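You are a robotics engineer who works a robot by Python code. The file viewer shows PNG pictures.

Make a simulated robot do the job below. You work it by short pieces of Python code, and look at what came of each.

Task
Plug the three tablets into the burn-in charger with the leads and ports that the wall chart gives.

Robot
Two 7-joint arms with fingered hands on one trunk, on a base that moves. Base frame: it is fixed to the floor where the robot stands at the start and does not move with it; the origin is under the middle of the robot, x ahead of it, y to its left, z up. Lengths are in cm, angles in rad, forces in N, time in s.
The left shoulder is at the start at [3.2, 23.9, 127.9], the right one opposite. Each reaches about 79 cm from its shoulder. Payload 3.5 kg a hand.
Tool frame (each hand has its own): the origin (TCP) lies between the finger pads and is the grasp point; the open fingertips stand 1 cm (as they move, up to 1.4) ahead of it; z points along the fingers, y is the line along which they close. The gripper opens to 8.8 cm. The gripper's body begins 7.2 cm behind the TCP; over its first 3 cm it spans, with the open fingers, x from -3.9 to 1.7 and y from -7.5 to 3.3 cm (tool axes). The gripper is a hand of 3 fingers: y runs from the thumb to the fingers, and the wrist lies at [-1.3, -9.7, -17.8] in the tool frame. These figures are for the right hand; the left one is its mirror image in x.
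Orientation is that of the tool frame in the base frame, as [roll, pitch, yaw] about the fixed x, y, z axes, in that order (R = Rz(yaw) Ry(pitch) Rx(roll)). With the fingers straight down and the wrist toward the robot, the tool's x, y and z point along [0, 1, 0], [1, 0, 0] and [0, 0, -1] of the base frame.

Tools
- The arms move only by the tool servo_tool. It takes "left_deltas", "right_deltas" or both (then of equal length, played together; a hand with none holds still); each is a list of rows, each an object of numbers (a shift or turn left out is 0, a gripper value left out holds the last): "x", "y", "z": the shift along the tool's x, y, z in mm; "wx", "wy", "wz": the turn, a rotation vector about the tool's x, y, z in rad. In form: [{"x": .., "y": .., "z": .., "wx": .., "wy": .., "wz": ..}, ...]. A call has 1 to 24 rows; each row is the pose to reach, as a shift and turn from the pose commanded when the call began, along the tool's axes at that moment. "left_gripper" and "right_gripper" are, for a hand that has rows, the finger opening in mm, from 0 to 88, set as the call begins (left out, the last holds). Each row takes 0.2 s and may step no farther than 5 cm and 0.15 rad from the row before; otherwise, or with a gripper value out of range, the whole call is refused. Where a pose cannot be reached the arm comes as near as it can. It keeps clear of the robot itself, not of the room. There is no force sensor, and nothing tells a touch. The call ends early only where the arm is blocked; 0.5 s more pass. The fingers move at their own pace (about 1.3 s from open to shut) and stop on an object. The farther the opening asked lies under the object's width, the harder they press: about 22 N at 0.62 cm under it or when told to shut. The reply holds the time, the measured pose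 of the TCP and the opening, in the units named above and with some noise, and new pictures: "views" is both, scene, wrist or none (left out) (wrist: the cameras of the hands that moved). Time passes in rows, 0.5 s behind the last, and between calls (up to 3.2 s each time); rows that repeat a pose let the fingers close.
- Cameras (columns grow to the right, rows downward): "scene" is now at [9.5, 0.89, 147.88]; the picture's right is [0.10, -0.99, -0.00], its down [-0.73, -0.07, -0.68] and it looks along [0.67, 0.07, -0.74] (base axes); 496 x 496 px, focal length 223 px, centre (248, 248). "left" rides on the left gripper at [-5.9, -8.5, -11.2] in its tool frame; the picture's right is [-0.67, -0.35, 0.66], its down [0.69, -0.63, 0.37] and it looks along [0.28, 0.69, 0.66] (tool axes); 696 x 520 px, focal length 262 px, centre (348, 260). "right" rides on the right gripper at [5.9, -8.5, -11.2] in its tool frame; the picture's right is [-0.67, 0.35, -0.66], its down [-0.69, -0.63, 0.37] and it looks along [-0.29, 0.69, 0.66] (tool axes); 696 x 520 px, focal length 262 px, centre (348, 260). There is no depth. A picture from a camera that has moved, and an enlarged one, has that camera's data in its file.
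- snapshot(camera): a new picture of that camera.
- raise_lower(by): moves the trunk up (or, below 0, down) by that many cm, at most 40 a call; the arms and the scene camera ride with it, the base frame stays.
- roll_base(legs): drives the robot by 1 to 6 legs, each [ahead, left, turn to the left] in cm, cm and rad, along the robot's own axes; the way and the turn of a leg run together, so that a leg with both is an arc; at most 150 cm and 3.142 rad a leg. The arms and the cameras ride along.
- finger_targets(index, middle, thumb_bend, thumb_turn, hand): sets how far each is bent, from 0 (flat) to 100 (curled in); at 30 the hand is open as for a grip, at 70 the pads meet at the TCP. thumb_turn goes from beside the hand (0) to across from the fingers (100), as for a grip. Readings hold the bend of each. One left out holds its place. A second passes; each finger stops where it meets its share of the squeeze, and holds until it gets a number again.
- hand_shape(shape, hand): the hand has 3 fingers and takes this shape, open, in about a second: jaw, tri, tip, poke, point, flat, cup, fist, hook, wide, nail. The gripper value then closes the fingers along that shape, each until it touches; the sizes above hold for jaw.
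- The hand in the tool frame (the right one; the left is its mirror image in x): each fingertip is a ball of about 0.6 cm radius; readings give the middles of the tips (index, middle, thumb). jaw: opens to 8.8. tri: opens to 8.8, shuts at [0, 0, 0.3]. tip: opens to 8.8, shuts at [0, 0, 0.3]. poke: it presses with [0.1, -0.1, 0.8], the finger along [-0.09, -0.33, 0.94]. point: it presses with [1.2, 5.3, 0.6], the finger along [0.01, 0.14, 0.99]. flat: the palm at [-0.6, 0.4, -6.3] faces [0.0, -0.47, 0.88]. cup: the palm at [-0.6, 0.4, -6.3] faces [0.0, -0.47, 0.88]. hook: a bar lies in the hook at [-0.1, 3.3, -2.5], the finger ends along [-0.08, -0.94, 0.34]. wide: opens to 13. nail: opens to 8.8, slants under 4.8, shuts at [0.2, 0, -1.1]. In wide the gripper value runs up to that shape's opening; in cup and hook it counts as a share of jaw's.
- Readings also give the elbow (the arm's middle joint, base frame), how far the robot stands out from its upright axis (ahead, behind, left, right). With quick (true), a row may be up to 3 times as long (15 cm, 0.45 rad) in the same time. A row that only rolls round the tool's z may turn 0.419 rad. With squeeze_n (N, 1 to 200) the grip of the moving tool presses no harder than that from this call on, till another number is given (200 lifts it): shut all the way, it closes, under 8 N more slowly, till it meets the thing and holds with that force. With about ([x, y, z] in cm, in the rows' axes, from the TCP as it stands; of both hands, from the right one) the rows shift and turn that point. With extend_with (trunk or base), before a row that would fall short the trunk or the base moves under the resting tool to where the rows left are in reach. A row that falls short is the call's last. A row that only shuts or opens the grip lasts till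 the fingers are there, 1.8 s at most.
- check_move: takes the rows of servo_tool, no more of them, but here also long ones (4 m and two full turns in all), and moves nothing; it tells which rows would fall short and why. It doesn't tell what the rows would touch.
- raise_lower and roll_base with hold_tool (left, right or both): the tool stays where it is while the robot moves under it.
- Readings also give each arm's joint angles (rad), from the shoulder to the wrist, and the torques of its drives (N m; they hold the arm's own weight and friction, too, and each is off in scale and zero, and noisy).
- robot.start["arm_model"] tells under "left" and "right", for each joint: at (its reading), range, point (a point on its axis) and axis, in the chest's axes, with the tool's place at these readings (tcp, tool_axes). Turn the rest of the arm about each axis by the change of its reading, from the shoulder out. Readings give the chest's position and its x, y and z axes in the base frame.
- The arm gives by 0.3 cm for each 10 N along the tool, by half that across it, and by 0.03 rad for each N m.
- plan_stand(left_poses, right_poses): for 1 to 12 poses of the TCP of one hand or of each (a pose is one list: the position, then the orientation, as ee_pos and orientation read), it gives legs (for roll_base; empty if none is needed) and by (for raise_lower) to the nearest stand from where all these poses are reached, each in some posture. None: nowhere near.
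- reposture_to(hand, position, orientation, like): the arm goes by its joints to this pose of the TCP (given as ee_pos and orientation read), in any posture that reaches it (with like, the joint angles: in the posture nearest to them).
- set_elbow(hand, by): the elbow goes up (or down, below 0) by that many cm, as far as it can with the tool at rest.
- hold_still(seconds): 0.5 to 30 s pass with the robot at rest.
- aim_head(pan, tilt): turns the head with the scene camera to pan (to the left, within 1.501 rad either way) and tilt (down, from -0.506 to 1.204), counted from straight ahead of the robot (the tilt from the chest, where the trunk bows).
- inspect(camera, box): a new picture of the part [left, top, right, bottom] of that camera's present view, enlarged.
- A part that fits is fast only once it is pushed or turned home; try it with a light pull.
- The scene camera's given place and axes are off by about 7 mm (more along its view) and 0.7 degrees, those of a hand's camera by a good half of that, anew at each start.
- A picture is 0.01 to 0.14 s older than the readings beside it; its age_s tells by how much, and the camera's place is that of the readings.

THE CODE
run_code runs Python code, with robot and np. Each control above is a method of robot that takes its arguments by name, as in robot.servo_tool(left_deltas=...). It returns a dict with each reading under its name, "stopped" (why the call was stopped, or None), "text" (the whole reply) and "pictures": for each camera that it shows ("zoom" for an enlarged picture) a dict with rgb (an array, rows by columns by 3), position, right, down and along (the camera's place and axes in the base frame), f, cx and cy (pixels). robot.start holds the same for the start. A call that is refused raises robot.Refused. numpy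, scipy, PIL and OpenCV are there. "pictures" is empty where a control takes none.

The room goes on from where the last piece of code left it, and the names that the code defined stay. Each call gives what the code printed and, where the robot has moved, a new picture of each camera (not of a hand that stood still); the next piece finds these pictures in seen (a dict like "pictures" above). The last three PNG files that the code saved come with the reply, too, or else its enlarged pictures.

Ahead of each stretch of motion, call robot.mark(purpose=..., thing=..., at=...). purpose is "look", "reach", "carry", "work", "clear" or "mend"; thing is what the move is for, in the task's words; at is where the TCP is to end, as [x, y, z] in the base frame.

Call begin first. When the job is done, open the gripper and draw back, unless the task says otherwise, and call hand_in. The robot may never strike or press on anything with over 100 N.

Request:
begin()

```text
The code runs in /workdir/runs/start0.
t: 0.0
left_ee_pos: [51.54, 22.12, 109.22]
left_orientation: [-3.139, 0.002, 1.571]
left_finger_gap: 8.77
left_shape: jaw
left_bend: [30.0, 30.0, 30.0, 97.0]
left_fingertips: [[-0.48, 4.92, 0.26], [0.84, 4.97, 0.35], [0.02, -5.0, 0.05]]
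left_joint angles: [0.677, 0.082, 0.152, 1.92, 0.96, -2.442, 0.981]
left_joint torques: [11.44, 1.42, 0.42, 3.89, -0.01, 0.19, 0.11]
left_elbow: [23.16, 24.59, 105.11]
right_ee_pos: [44.3, -17.68, 107.12]
right_orientation: [-3.14, 0.001, 1.571]
right_finger_gap: 8.74
right_shape: jaw
right_bend: [30.0, 30.0, 30.0, 97.0]
right_fingertips: [[0.52, 4.99, 0.22], [-0.98, 4.99, 0.3], [-0.02, -5.06, 0.14]]
right_joint angles: [0.494, -0.14, 0.061, 2.192, 0.852, -2.588, 1.016]
right_joint torques: [10.2, -0.79, -0.46, 2.34, -0.06, 0.33, 0.04]
right_elbow: [17.53, -18.68, 101.69]
trunk travel left (down, up): [-35.0, 10.5]
robot x, y, heading: [-0.34, 0.28, -0.001]
stands out: [57.9, 23.0, 30.4, 30.8]
chest position: [-1.74, 0.02, 127.64]
chest axes: [[0.9995, 0.0, -0.0329], [0.0, 1.0, -0.0002], [0.0329, 0.0002, 0.9995]]
head pan, tilt: [0.099, 0.798]
at 0 s; pictures: scene, right, left
```

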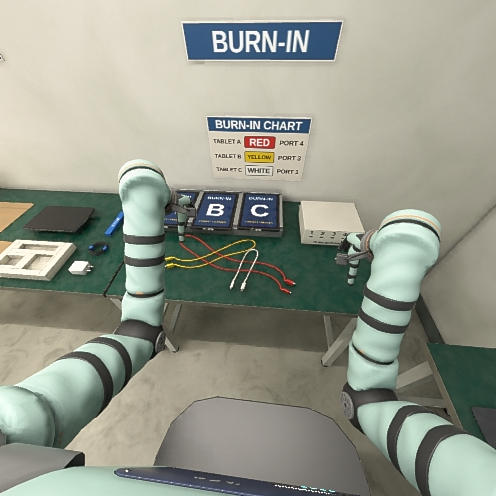

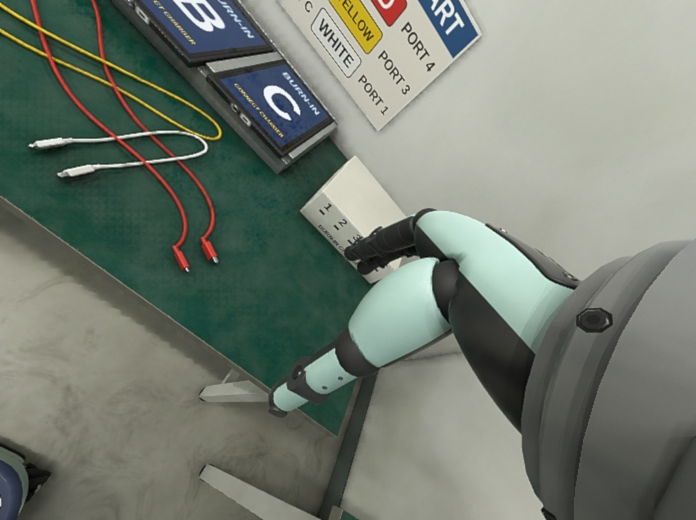

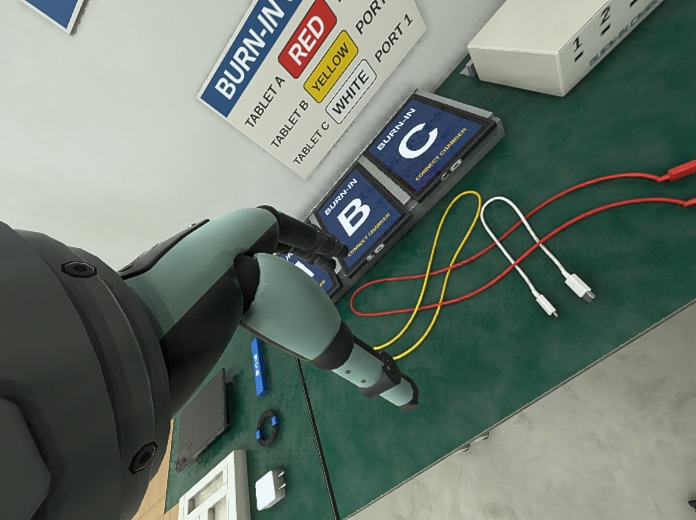

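```python
import numpy as np, json
from PIL import Image
S=robot.start
print(S.keys())
print(json.dumps(S['arm_model'],default=str))
for k,p in S['pictures'].items():
    print(k,{a:(np.round(b,3).tolist() if a!='rgb' else b.shape) for a,b in p.items() if not isinstance(b,str)})
r1=robot.inspect(camera='scene',box=[150,100,330,280])
Image.fromarray(r1['pictures']['zoom']['rgb']).save('a.png')
r2=robot.inspect(camera='scene',box=[150,215,310,315])
Image.fromarray(r2['pictures']['zoom']['rgb']).save('b.png')
r3=robot.inspect(camera='scene',box=[285,185,385,285])
Image.fromarray(r3['pictures']['zoom']['rgb']).save('c.png')
print(r3['text'])
print({a:(b if a!='rgb' else b.shape) for a,b in r3['pictures']['zoom'].items()})
```

```text
dict_keys(['stopped', 'text', 't', 'left_ee_pos', 'left_orientation', 'left_finger_gap', 'left_shape', 'left_bend', 'left_fingertips', 'left_joint angles', 'left_joint torques', 'left_elbow', 'right_ee_pos', 'right_orientation', 'right_finger_gap', 'right_shape', 'right_bend', 'right_fingertips', 'right_joint angles', 'right_joint torques', 'right_elbow', 'trunk travel left (down, up)', 'robot x, y, heading', 'stands out', 'chest position', 'chest axes', 'head pan, tilt', 'pictures', 'arm_model'])
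{"left": {"at": [0.67736, 0.0829, 0.15219, 1.91986, 0.96011, -2.44206, 0.98157], "range": [[-1.15192, 2.96706], [-0.40143, 2.56563], [-2.56563, 2.56563], [0.03491, 2.51327], [-2.86234, 2.86234], [-2.86234, 2.86234], [-3.00197, 3.00197]], "point": [[3.72, 17.27, 0.12], [4.96, 23.88, 0.54], [10.51, 24.05, -6.59], [25.73, 24.36, -21.45], [33.04, 24.02, -15.25], [43.37, 23.27, 1.19], [46.83, 23.27, -3.08]], "axis": [[0.0007, -0.9553, -0.2958], [0.7779, -0.1854, 0.6005], [-0.6138, -0.0193, 0.7892], [-0.0152, -0.9992, -0.0363], [-0.5318, 0.0388, -0.846], [-0.8743, -0.4813, -0.0638], [-0.6287, -0.0002, 0.7776]], "slides": [false, false, false, false, false, false, false], "tcp": [53.66, 22.0, -16.25], "tool_axes": [[0.0, 1.0, 0.0002], [0.9994, 0.0, 0.0341], [0.0341, 0.0002, -0.9994]]}, "right": {"at": [0.49463, -0.13998, 0.06178, 2.19178, 0.8519, -2.58815, 1.01631], "range": [[-1.15192, 2.96706], [-0.40143, 2.56563], [-2.56563, 2.56563], [0.03491, 2.51327], [-2.86234, 2.86234], [-2.86234, 2.86234], [-3.00197, 3.00197]], "point": [[3.72, -17.33, 0.11], [4.66, -24.0, 0.34], [8.56, -22.45, -7.66], [20.22, -18.6, -25.04], [27.06, -18.38, -18.31], [36.25, -19.07, -1.19], [39.71, -19.07, -5.47]], "axis": [[-0.0006, -0.9554, 0.2953], [-0.8792, -0.1402, -0.4554], [0.4314, 0.1718, -0.8857], [0.1477, -0.9819, -0.1186], [0.4729, -0.0352, 0.8804], [0.8867, -0.4564, 0.0736], [0.6284, -0.0005, -0.7779]], "slides": [false, false, false, false, false, false, false], "tcp": [46.53, -17.81, -18.64], "tool_axes": [[0.0006, 1.0, -0.0002], [0.9994, -0.0006, 0.0337], [0.0337, -0.0002, -0.9994]]}}
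scene {'position': [9.5, 0.89, 147.88], 'right': [0.099, -0.995, -0.003], 'down': [-0.734, -0.071, -0.675], 'along': [0.672, 0.069, -0.738], 'f': 223.3, 'cx': 248.0, 'cy': 248.0, 'age_s': 0.035, 'rgb': (496, 496, 3)}
right {'position': [35.8, -11.87, 118.45], 'right': [0.348, -0.67, 0.656], 'down': [-0.631, -0.685, -0.364], 'along': [0.694, -0.287, -0.661], 'f': 262.4, 'cx': 348.0, 'cy': 260.0, 'age_s': 0.034, 'rgb': (520, 696, 3)}
left {'position': [43.15, 16.2, 120.33], 'right': [-0.348, -0.671, -0.655], 'down': [-0.631, 0.684, -0.366], 'along': [0.694, 0.286, -0.661], 'f': 262.4, 'cx': 348.0, 'cy': 260.0, 'age_s': 0.05, 'rgb': (520, 696, 3)}
4.96 times; it has an f, cx and cy of its own
{'position': array([  9.5 ,   0.89, 147.88]), 'right': array([ 0.0994, -0.995 , -0.003 ]), 'down': array([-0.7342, -0.0713, -0.6751]), 'along': array([ 0.6716,  0.0693, -0.7377]), 'f': 1107.6, 'cx': -183.5, 'cy': 312.5, 'age_s': 0.035, 'rgb': (496, 496, 3)}
at 0 s; pictures: a.png, b.png, c.png
```

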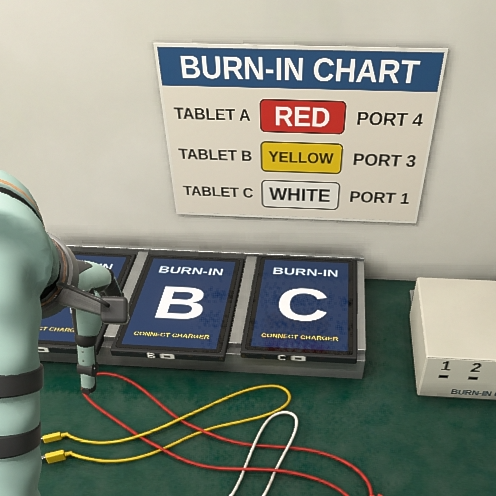

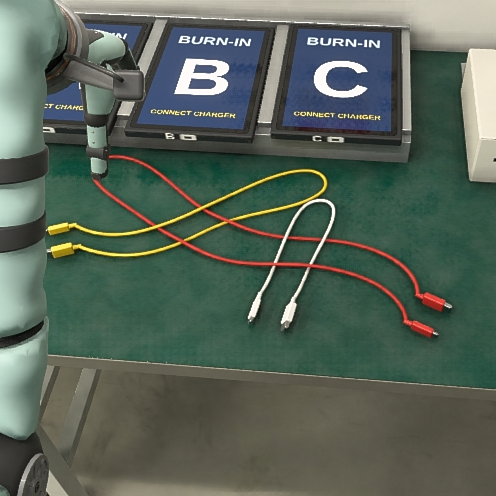

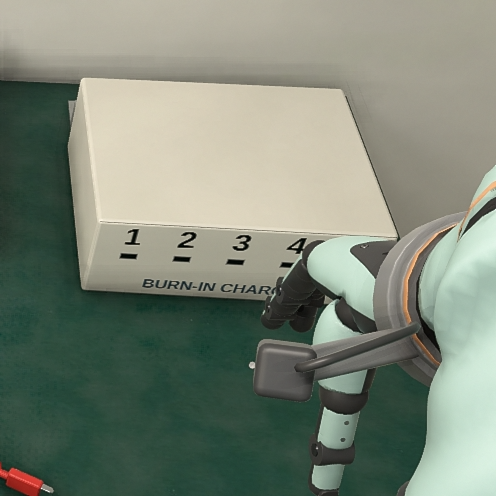

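```python
def zoom(cam,box,name=None):
    r=robot.inspect(camera=cam,box=list(box))
    p=r['pictures']['zoom']
    if name: Image.fromarray(p['rgb']).save(name)
    return p
z1=zoom('right',[15,110,135,200],'a.png')
z2=zoom('left',[510,250,626,337],'b.png')
z3=zoom('right',[140,215,256,302],'c.png')
```

```text
at 0 s; pictures: a.png, b.png, c.png
```

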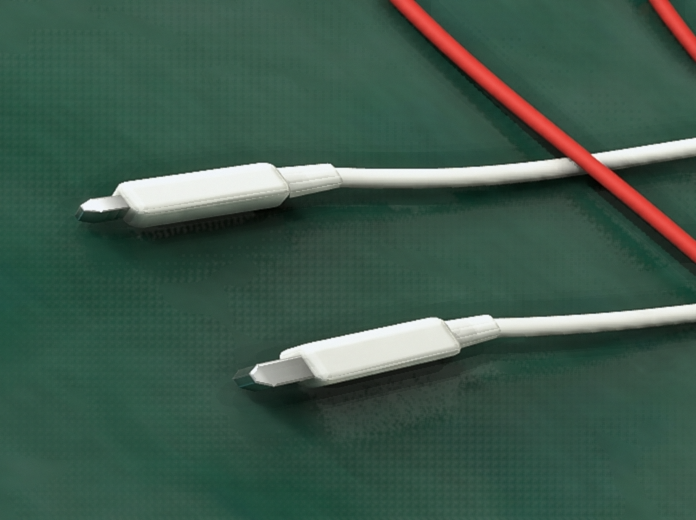

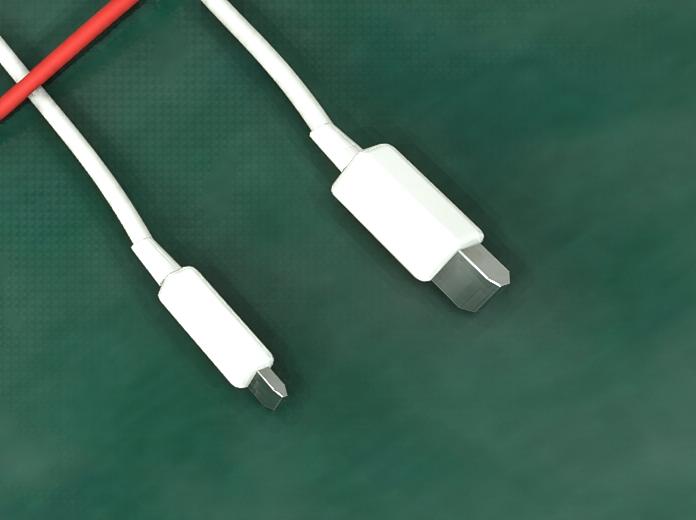

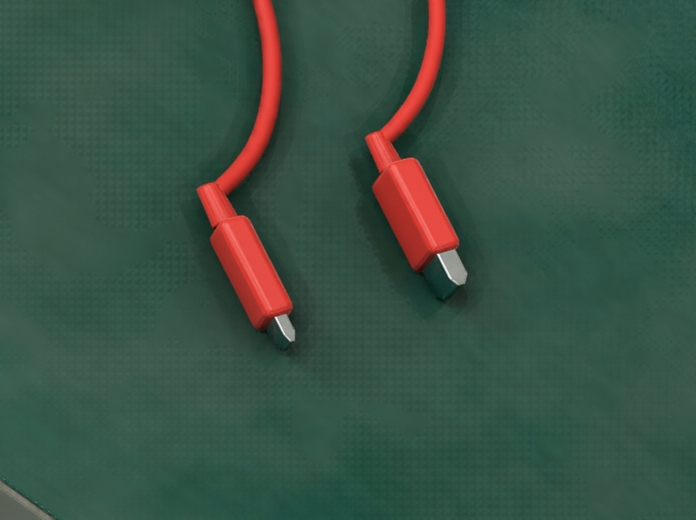

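```python
z4=zoom('left',[400,120,516,207],'a.png')
z5=zoom('left',[550,10,666,97],'b.png')
z6=zoom('right',[200,80,316,167],'c.png')
```

```text
at 0 s; pictures: a.png, b.png, c.png
```

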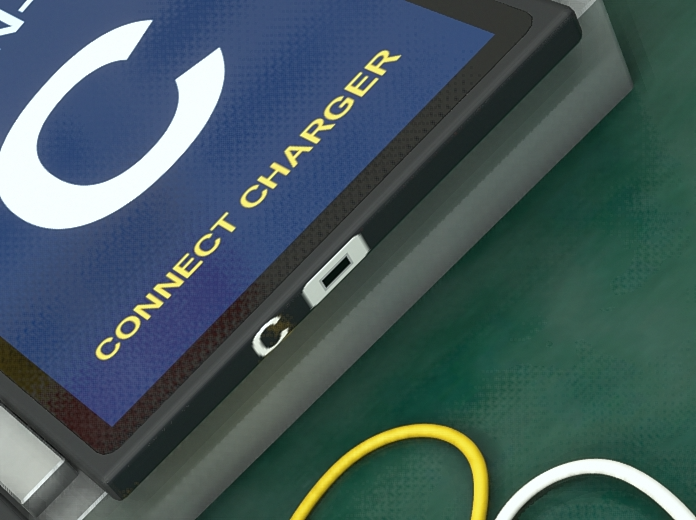

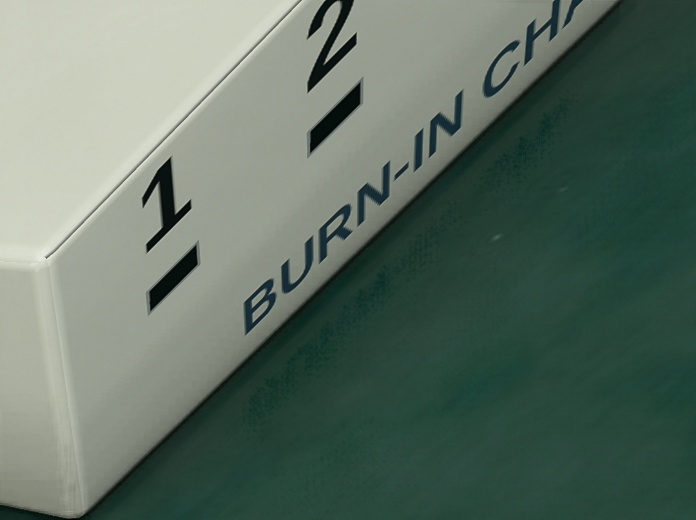

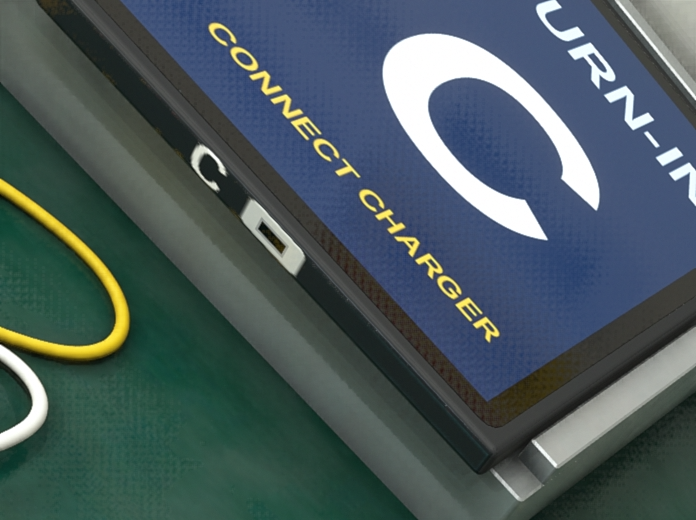

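```python
np.set_printoptions(precision=3,suppress=True,linewidth=160)
def ray(p,u,v):
    d=np.array(p['along'])+np.array(p['right'])*(u-p['cx'])/p['f']+np.array(p['down'])*(v-p['cy'])/p['f']
    return np.array(p['position'],float), d/np.linalg.norm(d)
def tri(*obs):
    A=np.zeros((3,3));b=np.zeros(3);R=[]
    for p,u,v in obs:
        o,d=ray(p,u,v);M=np.eye(3)-np.outer(d,d);A+=M;b+=M@o;R.append((o,M))
    X=np.linalg.solve(A,b)
    return X,[round(float(np.linalg.norm(M@(X-o))),2) for o,M in R]
def proj(p,X):
    d=np.array(X,float)-p['position'];z=d@p['along']
    return np.array([p['cx']+p['f']*(d@p['right'])/z,p['cy']+p['f']*(d@p['down'])/z])
def onz(p,u,v,z):
    o,d=ray(p,u,v);return o+d*(z-o[2])/d[2]
sb=r2['pictures']['zoom'];sc=r3['pictures']['zoom'];sa=r1['pictures']['zoom']
print('wA tip',tri((z1,250,372),(z2,510,280),(sb,284,329)))
print('wA tip',tri((z1,250,372),(z2,510,280)))
print('wC tip',tri((z1,80,207),(z2,286,394)))
print('wA boot',tri((z1,497,326),(z2,320,129)))
print('wC boot',tri((z1,338,177),(z2,140,241)))
print('Cport',tri((z4,337,271),(z6,272,237)), tri((z4,337,271),(z6,272,237),(sb,337,139)))
print('C corner',tri((z4,120,497),(z6,52,8)))
print('C screen corner',tri((z4,494,35),(z6,486,400)))
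print('port1',tri((z5,173,279),(sc,128,256)))
z7=zoom('right',[290,170,406,257],'a.png')
z8=zoom('left',[330,200,446,287],'b.png')
z9=zoom('scene',[155,235,215,295],'c.png')
```

```text
wA tip (array([51.394,  8.262, 79.643]), [0.52, 0.39, 0.85])
wA tip (array([51.493,  8.65 , 80.004]), [0.08, 0.08])
wC tip (array([52.17 , 12.855, 79.506]), [0.08, 0.08])
wA boot (array([56.031,  8.261, 79.124]), [0.03, 0.03])
wC boot (array([56.417, 12.368, 78.974]), [0.05, 0.05])
Cport (array([79.855,  5.002, 82.749]), [0.08, 0.08]) (array([79.77 ,  4.478, 82.772]), [0.55, 0.47, 0.98])
C corner (array([80.568, 13.827, 81.855]), [0.19, 0.19])
C screen corner (array([81.597, -2.483, 83.294]), [0.07, 0.07])
port1 (array([ 80.163, -18.951,  80.235]), [0.1, 0.1])
at 0 s; pictures: a.png, b.png, c.png
```

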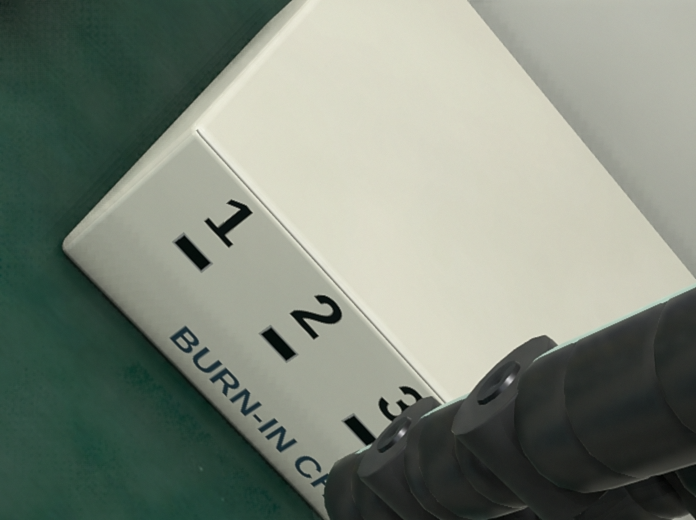

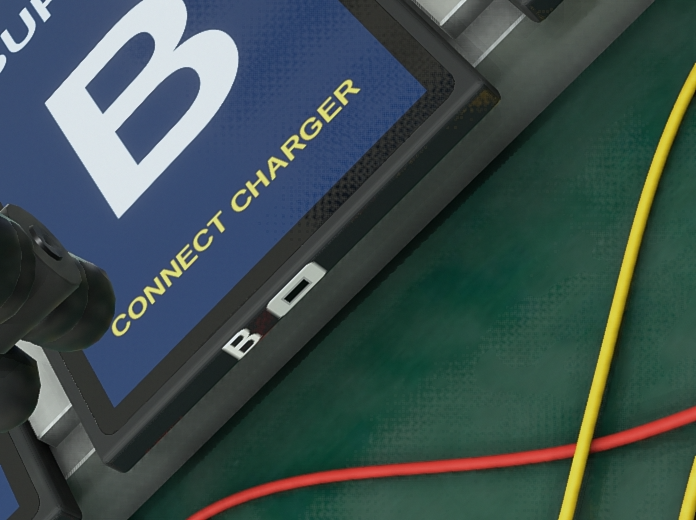

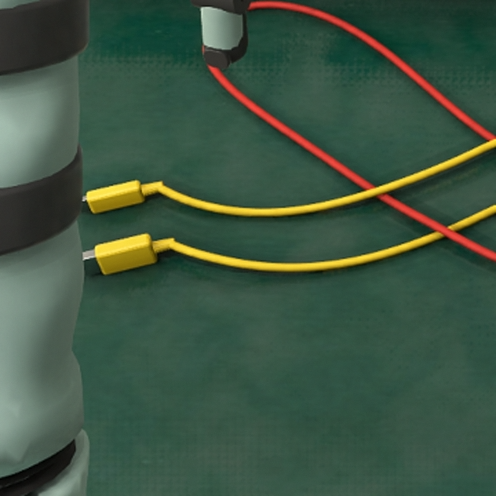

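```python
z10=zoom('left',[580,130,696,217],'a.png')
z11=zoom('left',[380,70,520,175],'b.png')
z12=zoom('right',[190,30,350,150],'c.png')
```

```text
at 0 s; pictures: a.png, b.png, c.png
```

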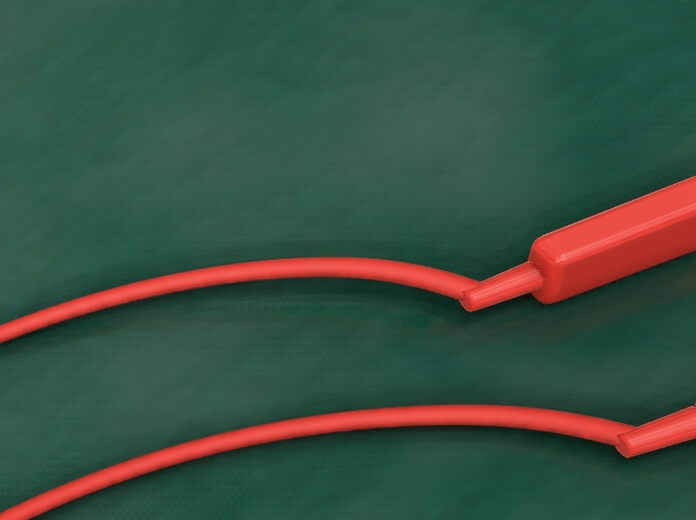

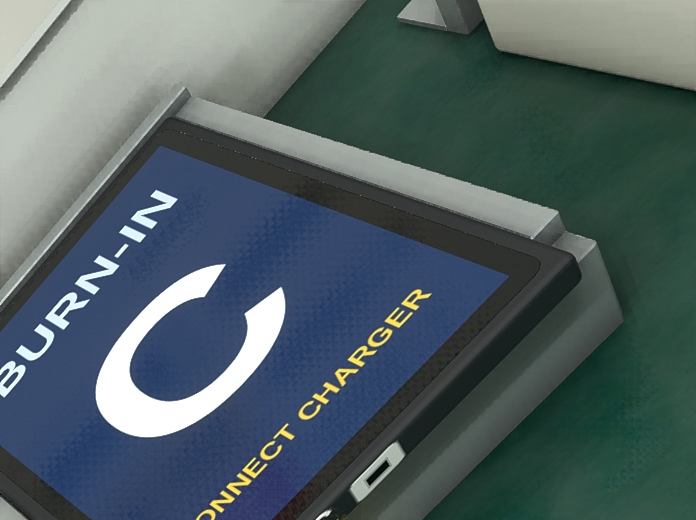

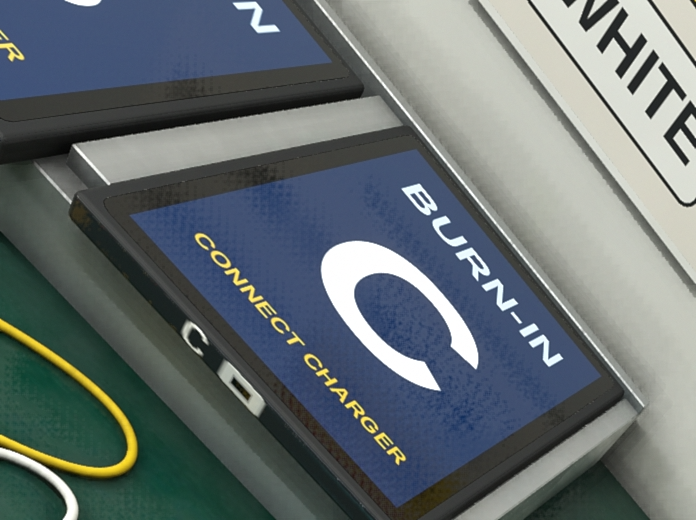

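```python
z13=zoom('scene',[220,230,303,313],'a.png')
z14=zoom('scene',[205,170,288,253],'b.png')
z15=zoom('scene',[150,175,233,258],'c.png')
```

```text
at 0 s; pictures: a.png, b.png, c.png
```

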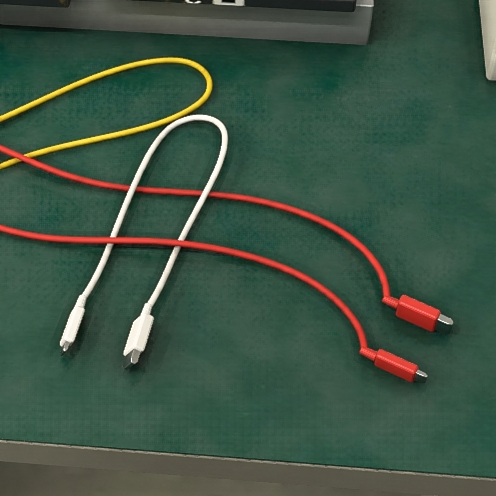

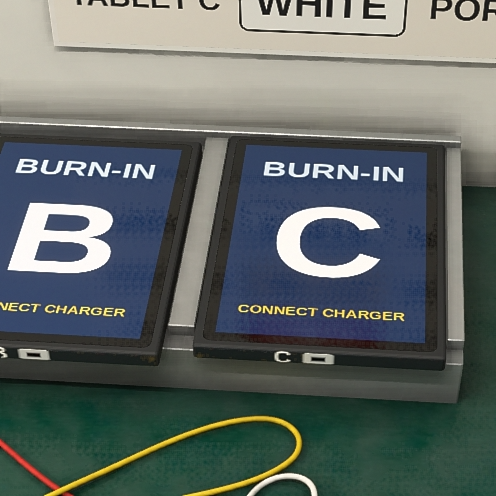

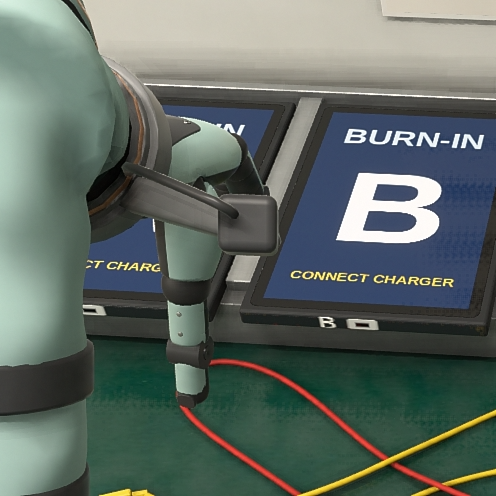

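```python
from scipy.optimize import least_squares
from scipy.spatial.transform import Rotation as Rot
for p in (z1,z3,z6,z7,z12): p['cam']='right'
for p in (z2,z4,z5,z8,z10,z11): p['cam']='left'
for p in (sa,sb,sc,z9,z13,z14,z15): p['cam']='scene'
OBS={
'Cbr':[(z4,494,35),(z6,486,400),(z11,510,276),(z12,399,504),(z14,423,343)],
'Cbl':[(z4,112,426),(z12,130,214),(z14,215,333)],
'Ctr':[(z11,160,146),(z12,602,376),(z14,427,153)],
'Ctl':[(z12,415,149),(z14,246,146)],
'Cport':[(z4,337,271),(z6,272,237),(z14,318,359)],
'Bport':[(z8,296,290),(z15,363,324)],
'Bbr':[(z8,427,92),(z14,144,338)],
'Bbl':[(z8,115,406),(z15,263,298)],
'Btr':[(z12,331,63),(z14,184,149)],
'p1':[(z5,173,279),(sc,128,256),(z7,192,251)],
'p2':[(z5,335,118),(sc,182,259),(z7,279,343)],
'chTL':[(z5,46,259),(z7,198,130),(sc,100,221)],
'chBL':[(z5,80,516),(z7,64,247),(sc,82,289)],
'wAboot':[(z1,497,326),(z2,320,129),(z13,148,305)],
'wCboot':[(z1,338,177),(z2,140,241),(z13,82,297)],
'rAboot':[(z3,374,137),(z10,466,301),(z13,385,299)],
'rCboot':[(z3,207,189),(z10,622,446),(z13,362,351)],
'rackB':[(z11,623,319),(z14,458,402),(z4,633,89)],
'rackT':[(z11,596,243),(z6,521,501),(z14,462,365)],
}
def corr(p,c):
    # c: 6-vector in the camera's own axes (right,down,along): shift cm, rotvec rad
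    B=np.array([p['right'],p['down'],p['along']],float).T
    B2=B@Rot.from_rotvec(c[3:]).as_matrix()
    q=dict(p);q['position']=np.array(p['position'])+B@c[:3];q['right'],q['down'],q['along']=B2.T
    return q
cams=['scene','left','right'];names=list(OBS)
X0=np.array([tri(*OBS[n])[0] for n in names])
def res(x):
    C={c:x[6*i:6*i+6] for i,c in enumerate(cams)};X=x[18:].reshape(-1,3);r=[]
    for n,Xi in zip(names,X):
        for p,u,v in OBS[n]:
            r+=list((proj(corr(p,C[p['cam']]),Xi)-[u,v])/2.0)
    for c in cams:
        s=1 if c=='scene' else 0.55
        r+=list(C[c][:3]/(np.array([.4,.4,.7])*s))+list(C[c][3:]/(0.008*s))
    return np.array(r)
sol=least_squares(res,np.r_[np.zeros(18),X0.ravel()])
CAL={c:sol.x[6*i:6*i+6] for i,c in enumerate(cams)}
print(CAL, np.sqrt(np.mean(sol.fun**2)))
P={n:x for n,x in zip(names,sol.x[18:].reshape(-1,3))}
for n in names: print(n,P[n])
```

```text
{'scene': array([-0.395, -0.198,  0.371,  0.001, -0.007,  0.006]), 'left': array([-0.02 ,  0.009, -0.321,  0.003,  0.   ,  0.002]), 'right': array([ 0.021,  0.104,  0.32 ,  0.002,  0.   , -0.005])} 0.3877456011657394
Cbr [81.289 -2.676 83.494]
Cbl [81.233 12.332 83.479]
Ctr [104.894  -2.538  83.38 ]
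Ctl [104.621  12.558  83.404]
Cport [79.727  4.783 82.753]
Bport [79.417 25.447 81.836]
Bbr [81.81  17.789 81.704]
Bbl [82.405 33.806 81.113]
Btr [103.181  17.702  83.593]
p1 [ 77.641 -17.077  82.739]
p2 [ 77.707 -21.469  82.703]
chTL [ 77.877 -14.222  86.226]
chBL [ 77.866 -14.125  78.265]
wAboot [56.021  8.036 78.876]
wCboot [56.442 12.196 78.635]
rAboot [57.875 -6.424 78.788]
rCboot [54.165 -5.053 78.575]
rackB [81.146 -5.583 77.78 ]
rackT [80.968 -5.542 81.886]
at 0 s; pictures: none, as the robot has not moved
```

```python
import cv2
TZ=78.05
def cc(p,cam=None): return corr(p,CAL[cam or p['cam']])
def topview(p,xr,yr,z,s=10):
    xs=np.arange(xr[1],xr[0],-1/s);ys=np.arange(yr[1],yr[0],-1/s)
    X,Y=np.meshgrid(xs,ys,indexing='ij')
    D=np.stack([X,Y,np.full_like(X,z)],-1)-p['position']
    zz=D@p['along'];u=p['cx']+p['f']*(D@p['right'])/zz;v=p['cy']+p['f']*(D@p['down'])/zz
    u[zz<0]=-1
    im=cv2.remap(np.ascontiguousarray(p['rgb']),(u-.5).astype('f4'),(v-.5).astype('f4'),cv2.INTER_CUBIC)
    return im
def grid(im,xr,yr,s,step=10):
    im=im.copy()
    for x in np.arange(np.ceil(xr[0]/step)*step,xr[1],step):
        r=int((xr[1]-x)*s);cv2.line(im,(0,r),(8,r),(255,255,0),1);cv2.putText(im,'%g'%x,(10,r+4),0,0.4,(0,255,255),1)
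        for y in np.arange(np.ceil(yr[0]/step)*step,yr[1],step):
            cv2.drawMarker(im,(int((yr[1]-y)*s),r),(0,255,255),cv2.MARKER_CROSS,5)
    for y in np.arange(np.ceil(yr[0]/step)*step,yr[1],step):
        c=int((yr[1]-y)*s);cv2.putText(im,'%g'%y,(c-8,12),0,0.4,(0,255,255),1)
    return im
zs=cc(zoom('scene',[130,130,370,370]),'scene')
xr=(35,110);yr=(-45,60)
Image.fromarray(grid(topview(zs,xr,yr,TZ+.2,10),xr,yr,10)).save('a.png')
zoom('scene',[180,235,250,285],'b.png')
zoom('left',[340,230,500,370],'c.png')
s0=cc(S['pictures']['scene'],'scene')
for uv in [(176,350),(325,365),(130,360),(248,398),(200,405),(310,410)]: print(uv,onz(s0,*uv,0))
print(onz(s0,250,305,TZ),onz(s0,50,290,TZ),onz(s0,350,313,TZ))
```

```text
(176, 350) [52.912 53.472  0.   ]
(325, 365) [ 53.132 -39.204   0.   ]
(130, 360) [44.413 80.034  0.   ]
(248, 398) [31.927  5.407  0.   ]
(200, 405) [26.156 31.218  0.   ]
(310, 410) [ 29.804 -28.304   0.   ]
[46.984  5.241 78.05 ] [46.173 78.648 78.05 ] [ 47.17  -28.101  78.05 ]
at 0 s; pictures: a.png, b.png, c.png
```

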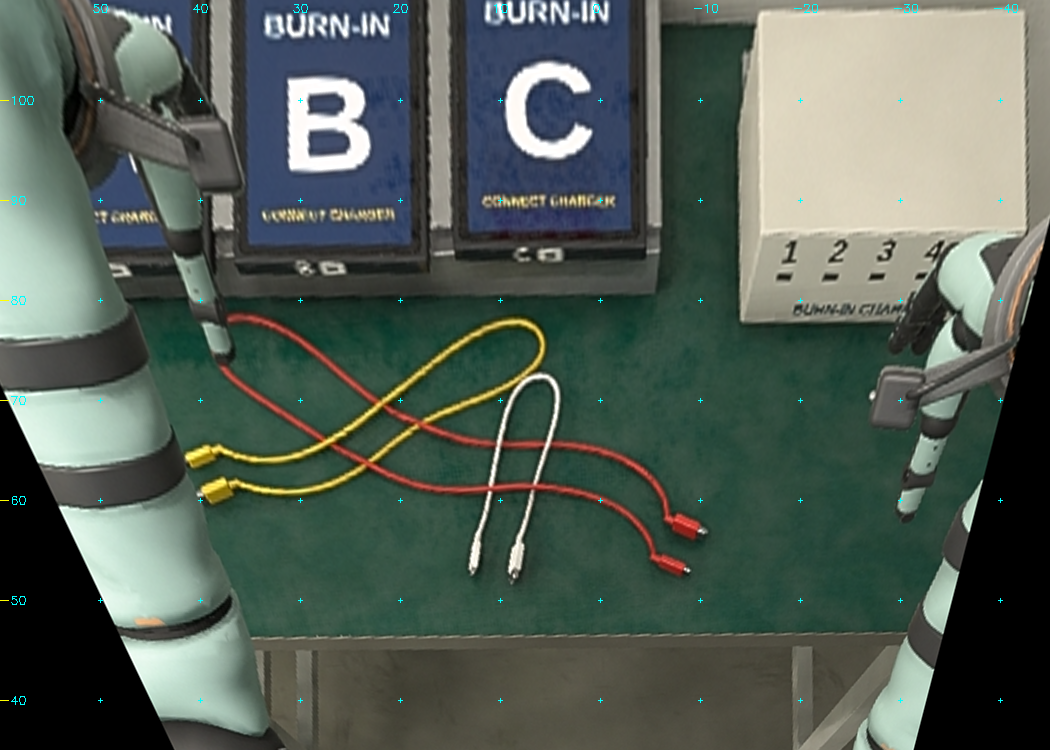

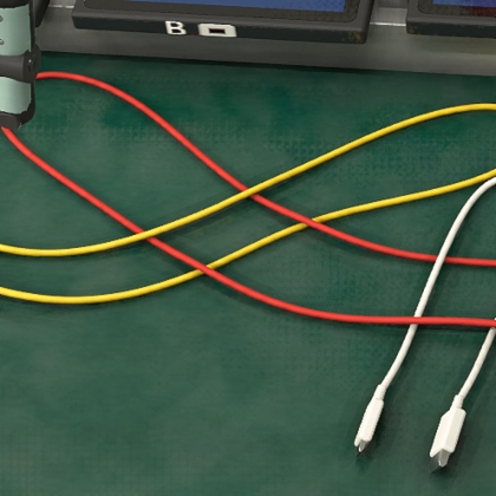

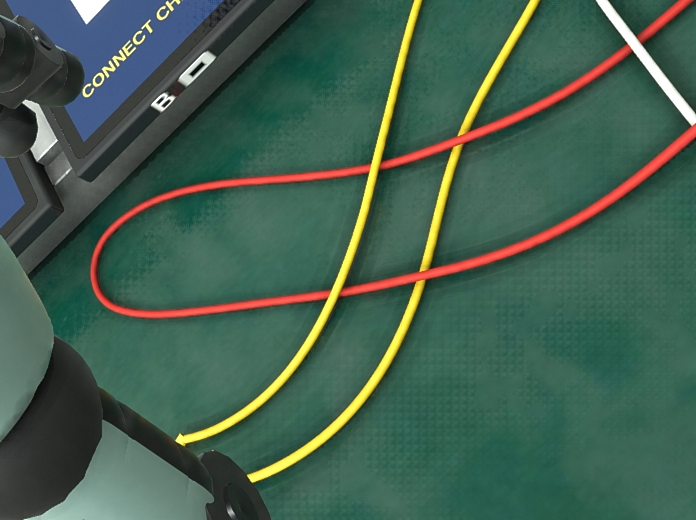

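```python
def crop(p,box,k):
    l,t,r,b=box
    q=dict(p);im=Image.fromarray(p['rgb']).crop((l,t,r,b)).resize(((r-l)*k,(b-t)*k),Image.BICUBIC)
    q['rgb']=np.array(im);q['f']=p['f']*k;q['cx']=(p['cx']-l)*k;q['cy']=(p['cy']-t)*k
    return q
def save(p,n,gamma=1):
    im=p['rgb'] if isinstance(p,dict) else p
    if gamma!=1: im=(255*(im/255.)**gamma).astype('u1')
    Image.fromarray(im).save(n)
c1=crop(cc(z1),(60,140,520,410),2);c2=crop(cc(z2),(110,100,530,430),2);c3=crop(cc(z3),(180,110,490,370),3)
save(c1,'a.png');save(c2,'b.png');save(c3,'c.png')
```

```text
at 0 s; pictures: a.png, b.png, c.png
```

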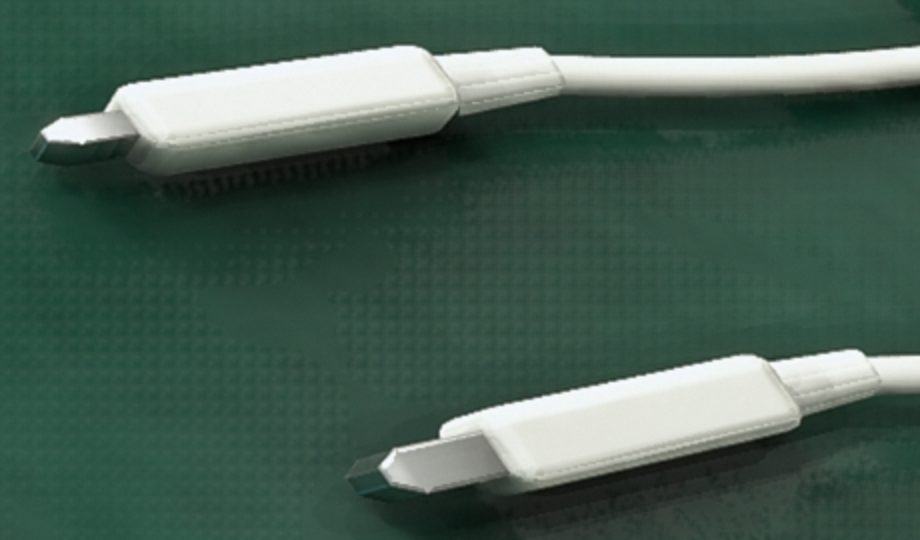

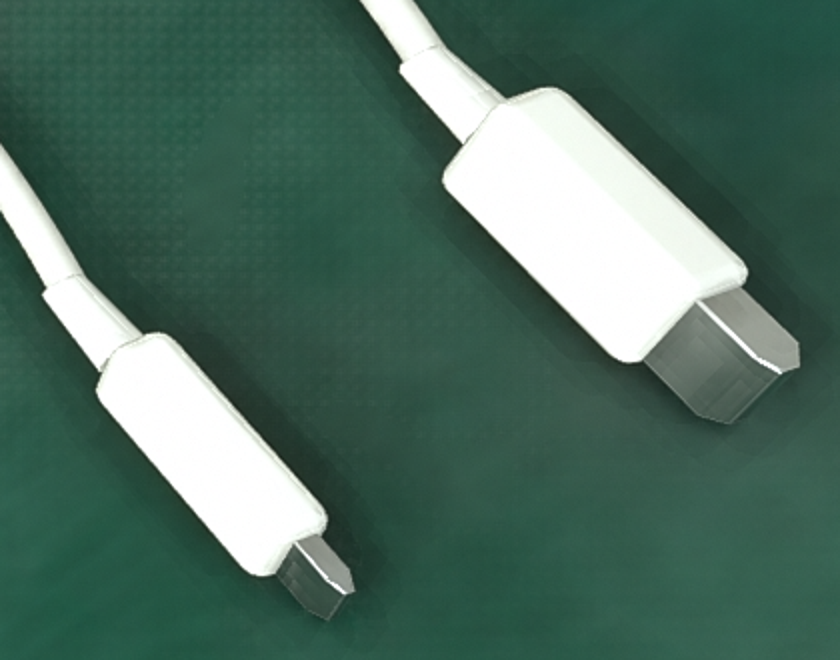

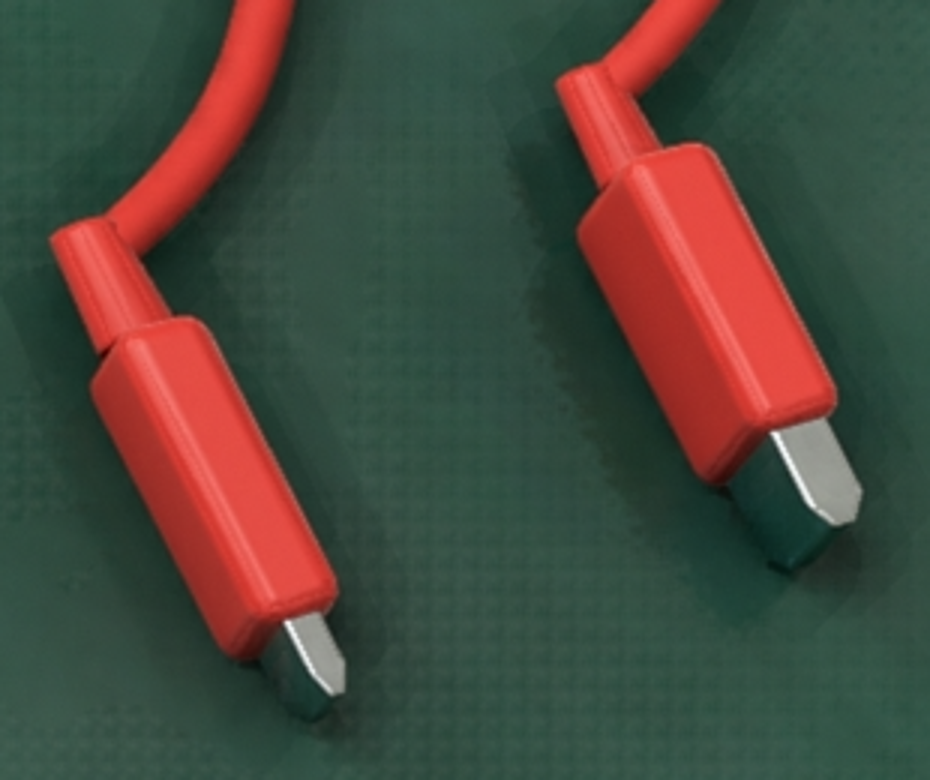

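```python
def frame(yaw):  # plug on edge: columns a (to tip), n (thin), w (up)
    a=np.array([np.cos(yaw),np.sin(yaw),0]);w=np.array([0,0,1.]);return np.c_[a,np.cross(w,a),w]
def tpt(d,lev,sn,sw):
    l,hw,ht,c,cw,ct=d
    return np.array([[0,sn*ht,sw*hw],[l-c,sn*ht,sw*hw],[l,sn*(ht-ct),sw*(hw-cw)]][lev])
def fit(obs,x0):
    def f(x):
        R=frame(x[3]);r=[]
        for p,lev,sn,sw,u,v in obs: r+=list(proj(p,x[:3]+R@tpt(x[4:10],lev,sn,sw))-[u,v])
        return np.array(r+[(x[3]-x0[3])*200])
    s=least_squares(f,x0);return s.x,s.fun
# a=-x => n=-y ; so +y side is sn=-1
oA=[(c2,0,-1,1,697,301),(c2,0,1,1,741,287),(c2,0,-1,-1,644,360),(c2,1,-1,1,756,361),(c2,1,1,1,798,343),(c2,1,-1,-1,699,415),(c2,2,-1,1,781,374),(c2,2,1,1,799,367),(c2,2,-1,-1,730,423),
(c1,2,-1,1,379,467),(c1,2,1,1,388,483),(c1,1,-1,1,396,449),(c1,1,1,1,425,492),(c1,2,-1,-1,346,477),(c1,2,1,-1,356,494),(c1,0,-1,1,484,433),(c1,0,1,1,511,476)]
xA,f=fit(oA,[52.5,8.4,78.85,np.pi-0.09,1.1,.6,.22,.3,.1,.1]);print(xA,f.round(1))
oC=[(c2,0,-1,1,295,542),(c2,0,1,1,319,534),(c2,0,-1,-1,276,573),(c2,1,-1,1,326,581),(c2,1,1,1,350,570),(c2,1,-1,-1,305,608),(c2,2,-1,1,345,595),(c2,2,1,1,355,591),(c2,2,-1,-1,329,620),
(c1,2,-1,1,41,130),(c1,2,1,1,47,140),(c1,1,-1,1,59,118),(c1,1,1,1,78,144),(c1,2,-1,-1,30,151),(c1,2,1,-1,38,161),(c1,0,-1,1,122,110),(c1,0,1,1,138,134)]
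xC,f=fit(oC,[53,12.6,78.65,np.pi-0.12,.75,.4,.13,.25,.1,.08]);print(xC,f.round(1))
def boxedges(x0,x1,ht,hw,ht1=None,hw1=None):
    ht1=ht if ht1 is None else ht1;hw1=hw if hw1 is None else hw1
    q=[(1,1),(1,-1),(-1,-1),(-1,1)];A=[(x0,s*ht,t*hw) for s,t in q];B=[(x1,s*ht1,t*hw1) for s,t in q]
    return [(A[i],A[(i+1)%4]) for i in range(4)]+[(B[i],B[(i+1)%4]) for i in range(4)]+[(A[i],B[i]) for i in range(4)]
def plugedges(m):
    l,hw,ht,c,cw,ct=m['t'];L,HW,HT=m['b']
    return boxedges(-L,0,HT,HW)+boxedges(0,l-c,ht,hw)+boxedges(l-c,l,ht,hw,ht-ct,hw-cw)+[((-L,0,0),(-L-m['boot'],0,0))]
def draw(p,edges,o,R,col=(255,0,255),im=None):
    im=np.ascontiguousarray(p['rgb']).copy() if im is None else im
    for a,b in edges:
        A=proj(p,o+R@np.array(a))-.5;B=proj(p,o+R@np.array(b))-.5
        cv2.line(im,tuple((A*16).astype(int).tolist()),tuple((B*16).astype(int).tolist()),col,1,cv2.LINE_AA,4)
    return im
MA=dict(t=xA[4:10],b=(2.4,.8,.42),boot=1.0);MC=dict(t=xC[4:10],b=(2.4,.6,.33),boot=1.0)
for c_,n in ((c1,'a.png'),(c2,'b.png')):
    im=draw(c_,plugedges(MA),xA[:3],frame(xA[3]));im=draw(c_,plugedges(MC),xC[:3],frame(xC[3]),im=im);save(im,n)
```

```text
[52.464  8.449 78.997  2.952  0.962  0.304  0.291  0.258  0.159  0.148] [-27.4  14.1  -8.2  -1.1  29.2 -28.2 -31.2  12.3  -8.6   1.1  28.8 -25.5 -18.5  17.8  -4.6  10.6  33.7 -23.4 -19.2   1.8  -6.8   9.7 -15.7  -7.8  -1.5  -2.4
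  15.9   8.3  27.2  15.  -16.   -8.3  -0.7  -3.6 -19.8]
[52.858 12.681 78.797  2.991  0.671  0.189  0.161  0.216  0.041  0.087] [-13.1   7.5  -6.4   0.1  10.9 -15.3 -11.9   5.3  -4.8   0.9  13.9 -13.7  -6.5   5.7  -2.2   2.6  13.1 -13.1 -10.    2.   -3.8   4.7  -6.8  -0.5   0.7   1.1
   5.3   0.2   9.5   2.8  -9.6  -1.3   0.5   1.9  -6. ]
at 0 s; pictures: a.png, b.png
```

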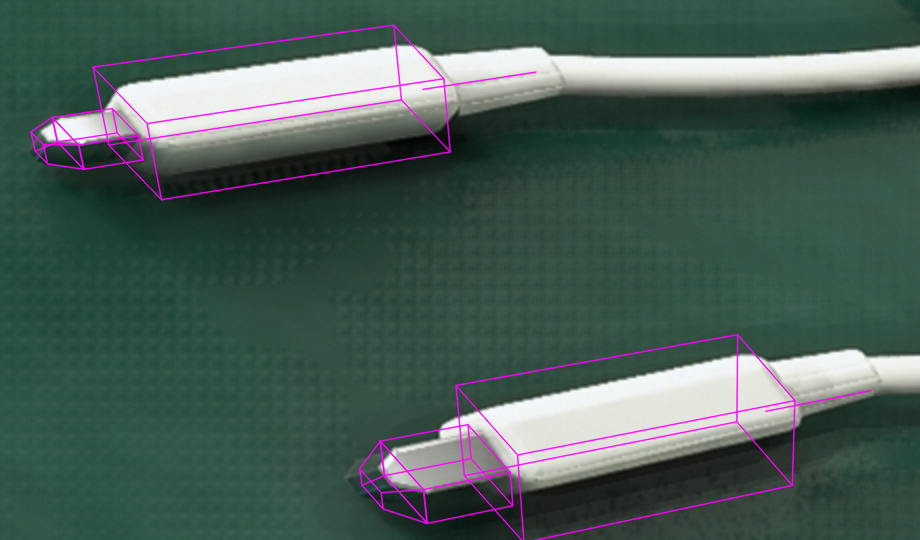

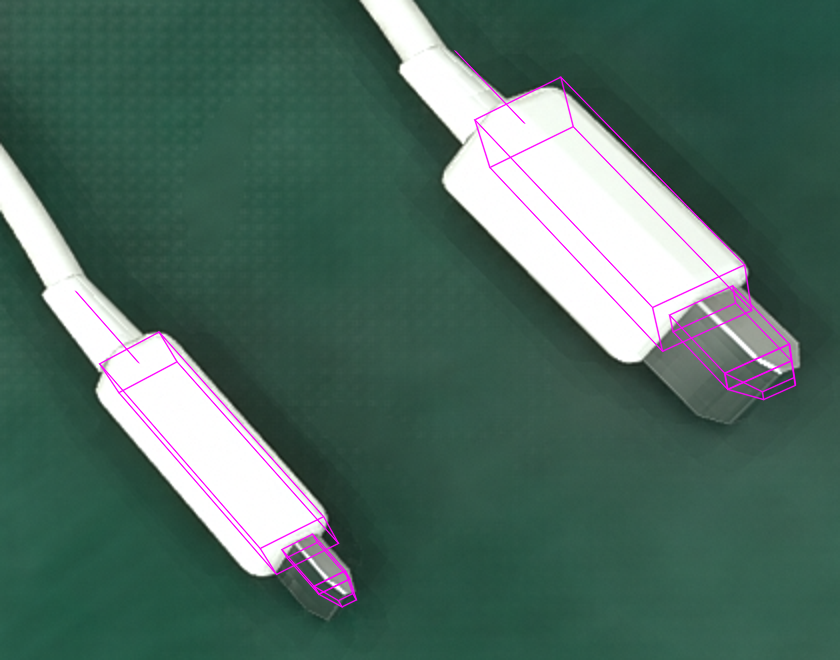

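```python
def frame3(yaw,pitch,roll): return Rot.from_euler('ZYX',[yaw,pitch,roll]).as_matrix()
def fit(obs,x0):
    def f(x):
        R=frame3(*x[3:6]);r=[]
        for p,lev,sn,sw,u,v in obs: r+=list(proj(p,x[:3]+R@tpt(x[6:12],lev,sn,sw))-[u,v])
        return np.array(r)
    s=least_squares(f,x0);return s.x,s.fun
xA,f=fit(oA,[52.5,8.4,78.85,np.pi-0.09,0,0,1.1,.6,.22,.3,.1,.1]);print(xA,f.round(1))
xC,f=fit(oC,[53,12.6,78.65,np.pi-0.12,0,0,.75,.4,.13,.25,.1,.08]);print(xC,f.round(1))
MA=dict(t=xA[6:12],b=(2.4,.8,.42),boot=1.0);MC=dict(t=xC[6:12],b=(2.4,.6,.33),boot=1.0)
for c_,n in ((c1,'a.png'),(c2,'b.png')):
    im=draw(c_,plugedges(MA),xA[:3],frame3(*xA[3:6]));im=draw(c_,plugedges(MC),xC[:3],frame3(*xC[3:6]),im=im);save(im,n)
```

```text
[52.447  8.596 78.904  2.965 -0.018 -0.509  0.89   0.594  0.218  0.184  0.075  0.135] [ 0.8 -2.3 -0.7 -1.4 -0.  -2.2 -1.1 -4.6  0.1  0.1 -0.3 -0.2 -1.2 -2.6 -2.8 -0.6 -0.2 -0.7 -1.6  1.7  0.8  2.2 -2.1  0.8 -1.4  1.5 -2.3  1.6 -1.   0.9 -2.7
  0.  -1.   0.1]
[52.847 12.741 78.715  2.968  0.004 -0.371  0.63   0.421  0.122  0.177  0.072  0.075] [-0.1 -1.2 -0.8 -1.7 -0.3 -1.6  0.1 -2.9 -0.3 -0.5  1.2  0.2 -1.  -2.3 -2.  -1.6 -1.9 -2.3 -2.1  1.7 -0.6  1.5 -0.9  0.5 -0.5 -0.1 -1.2  1.3 -1.8  0.9 -3.
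  0.4 -0.1  1.6]
at 0 s; pictures: a.png, b.png
```

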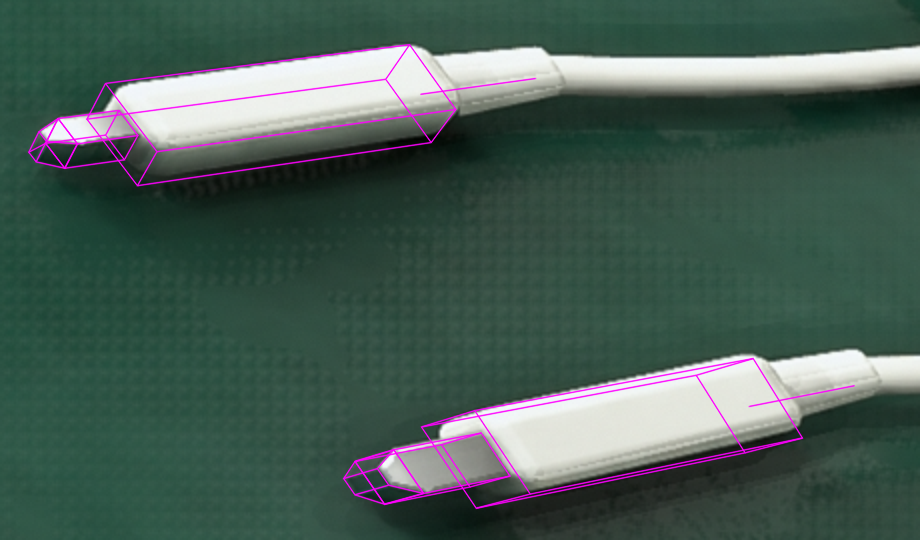

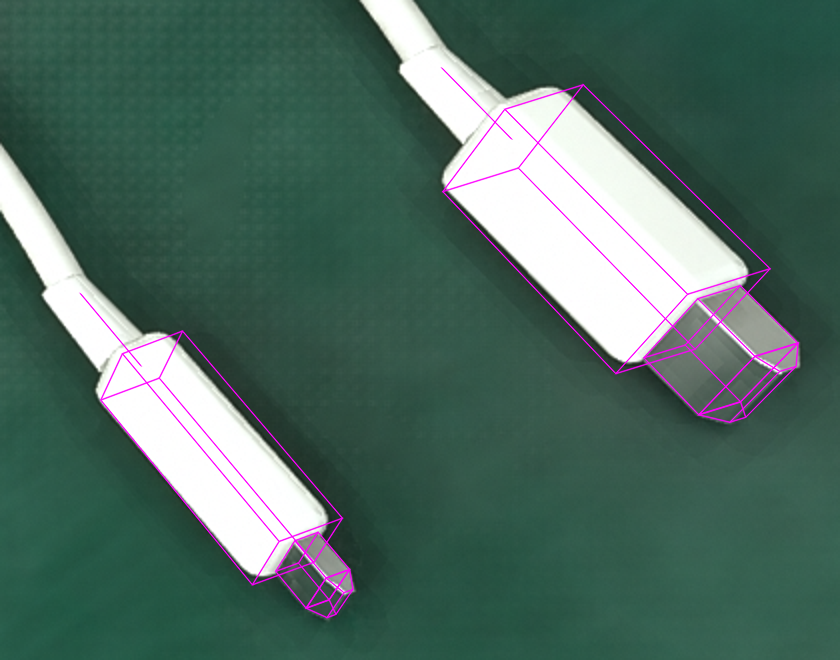

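```python
MA=dict(t=np.array([0.9,.6,.225,.185,.08,.135]),b=(2.4,.78,.39),boot=1.15)
MC=dict(t=np.array([0.65,.42,.125,.18,.075,.075]),b=(2.4,.6,.31),boot=1.15)
def mp(m,k):
    if k=='boot': return np.array([-m['b'][0]-m['boot'],0,0])
    if k=='tip': return np.array([m['t'][0],0,0])
    if k[0]=='b': return np.array([-m['b'][0]*k[1],k[2]*(m['b'][2]-.04),k[3]*(m['b'][1]-.04)])
    return tpt(m['t'],*k)
def fitp(m,obs,x0,prior=None):
    def f(x):
        R=frame3(*x[3:6]);r=[]
        for p,k,u,v in obs: r+=list((proj(p,x[:3]+R@mp(m,k))-[u,v])*1570/p['f'])
        if prior is not None: r+=list(prior(x))
        return np.array(r)
    s=least_squares(f,x0);return s.x,s.fun
z10c,z13c=cc(z10),cc(z13)
orA=[(c3,(0,-1,1),770,431),(c3,(0,1,1),824,417),(c3,(1,-1,1),810,508),(c3,(1,1,1),862,489),(c3,(2,-1,1),836,527),(c3,(2,1,1),855,519),(c3,(2,-1,-1),790,574),(c3,(0,-1,-1),730,487),(c3,'boot',580,76),(z10c,'boot',466,301),(z13c,'boot',385,299)]
orC=[(c3,(0,-1,1),283,620),(c3,(0,1,1),318,612),(c3,(1,-1,1),313,677),(c3,(1,1,1),345,665),(c3,(2,-1,1),333,697),(c3,(2,1,1),344,693),(c3,(2,-1,-1),315,722),(c3,(0,-1,-1),260,660),(c3,'boot',78,229),(z10c,'boot',622,446),(z13c,'boot',362,351)]
rA,f=fitp(MA,orA,[57,-9.5,78.8,-1.9,0,0]);print(rA,f.round(1))
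rC,f=fitp(MC,orC,[53,-8.5,78.6,-1.9,0,0]);print(rC,f.round(1))
im=draw(c3,plugedges(MA),rA[:3],frame3(*rA[3:]));im=draw(c3,plugedges(MC),rC[:3],frame3(*rC[3:]),im=im);save(im,'a.png')
c9=crop(cc(z9),(60,160,210,290),5);save(c9,'b.png')
c13=crop(z13c,(350,270,470,400),5)
im=draw(c13,plugedges(MA),rA[:3],frame3(*rA[3:]));im=draw(c13,plugedges(MC),rC[:3],frame3(*rC[3:]),im=im);save(im,'c.png')
```

```text
[56.408 -9.649 78.844 -1.994 -0.008 -0.005] [ 0.5  0.1  0.1 -0.3  0.2 -0.1  0.3  0.9 -0.9 -0.3 -0.2  0.2  1.  -1.  -1.3 -0.7  1.3  0.9  0.5  0.6 -1.8 -0.5]
[52.742 -8.28  78.601 -1.978  0.012  0.046] [ 0.4  0.9  0.1 -0.1 -0.3 -0.2  0.4  0.1 -0.6 -0.1  0.2 -0.3 -0.9  0.5  0.7 -1.2  0.7  0.9  0.4  0.5 -1.9 -1.4]
at 0 s; pictures: a.png, b.png, c.png
```

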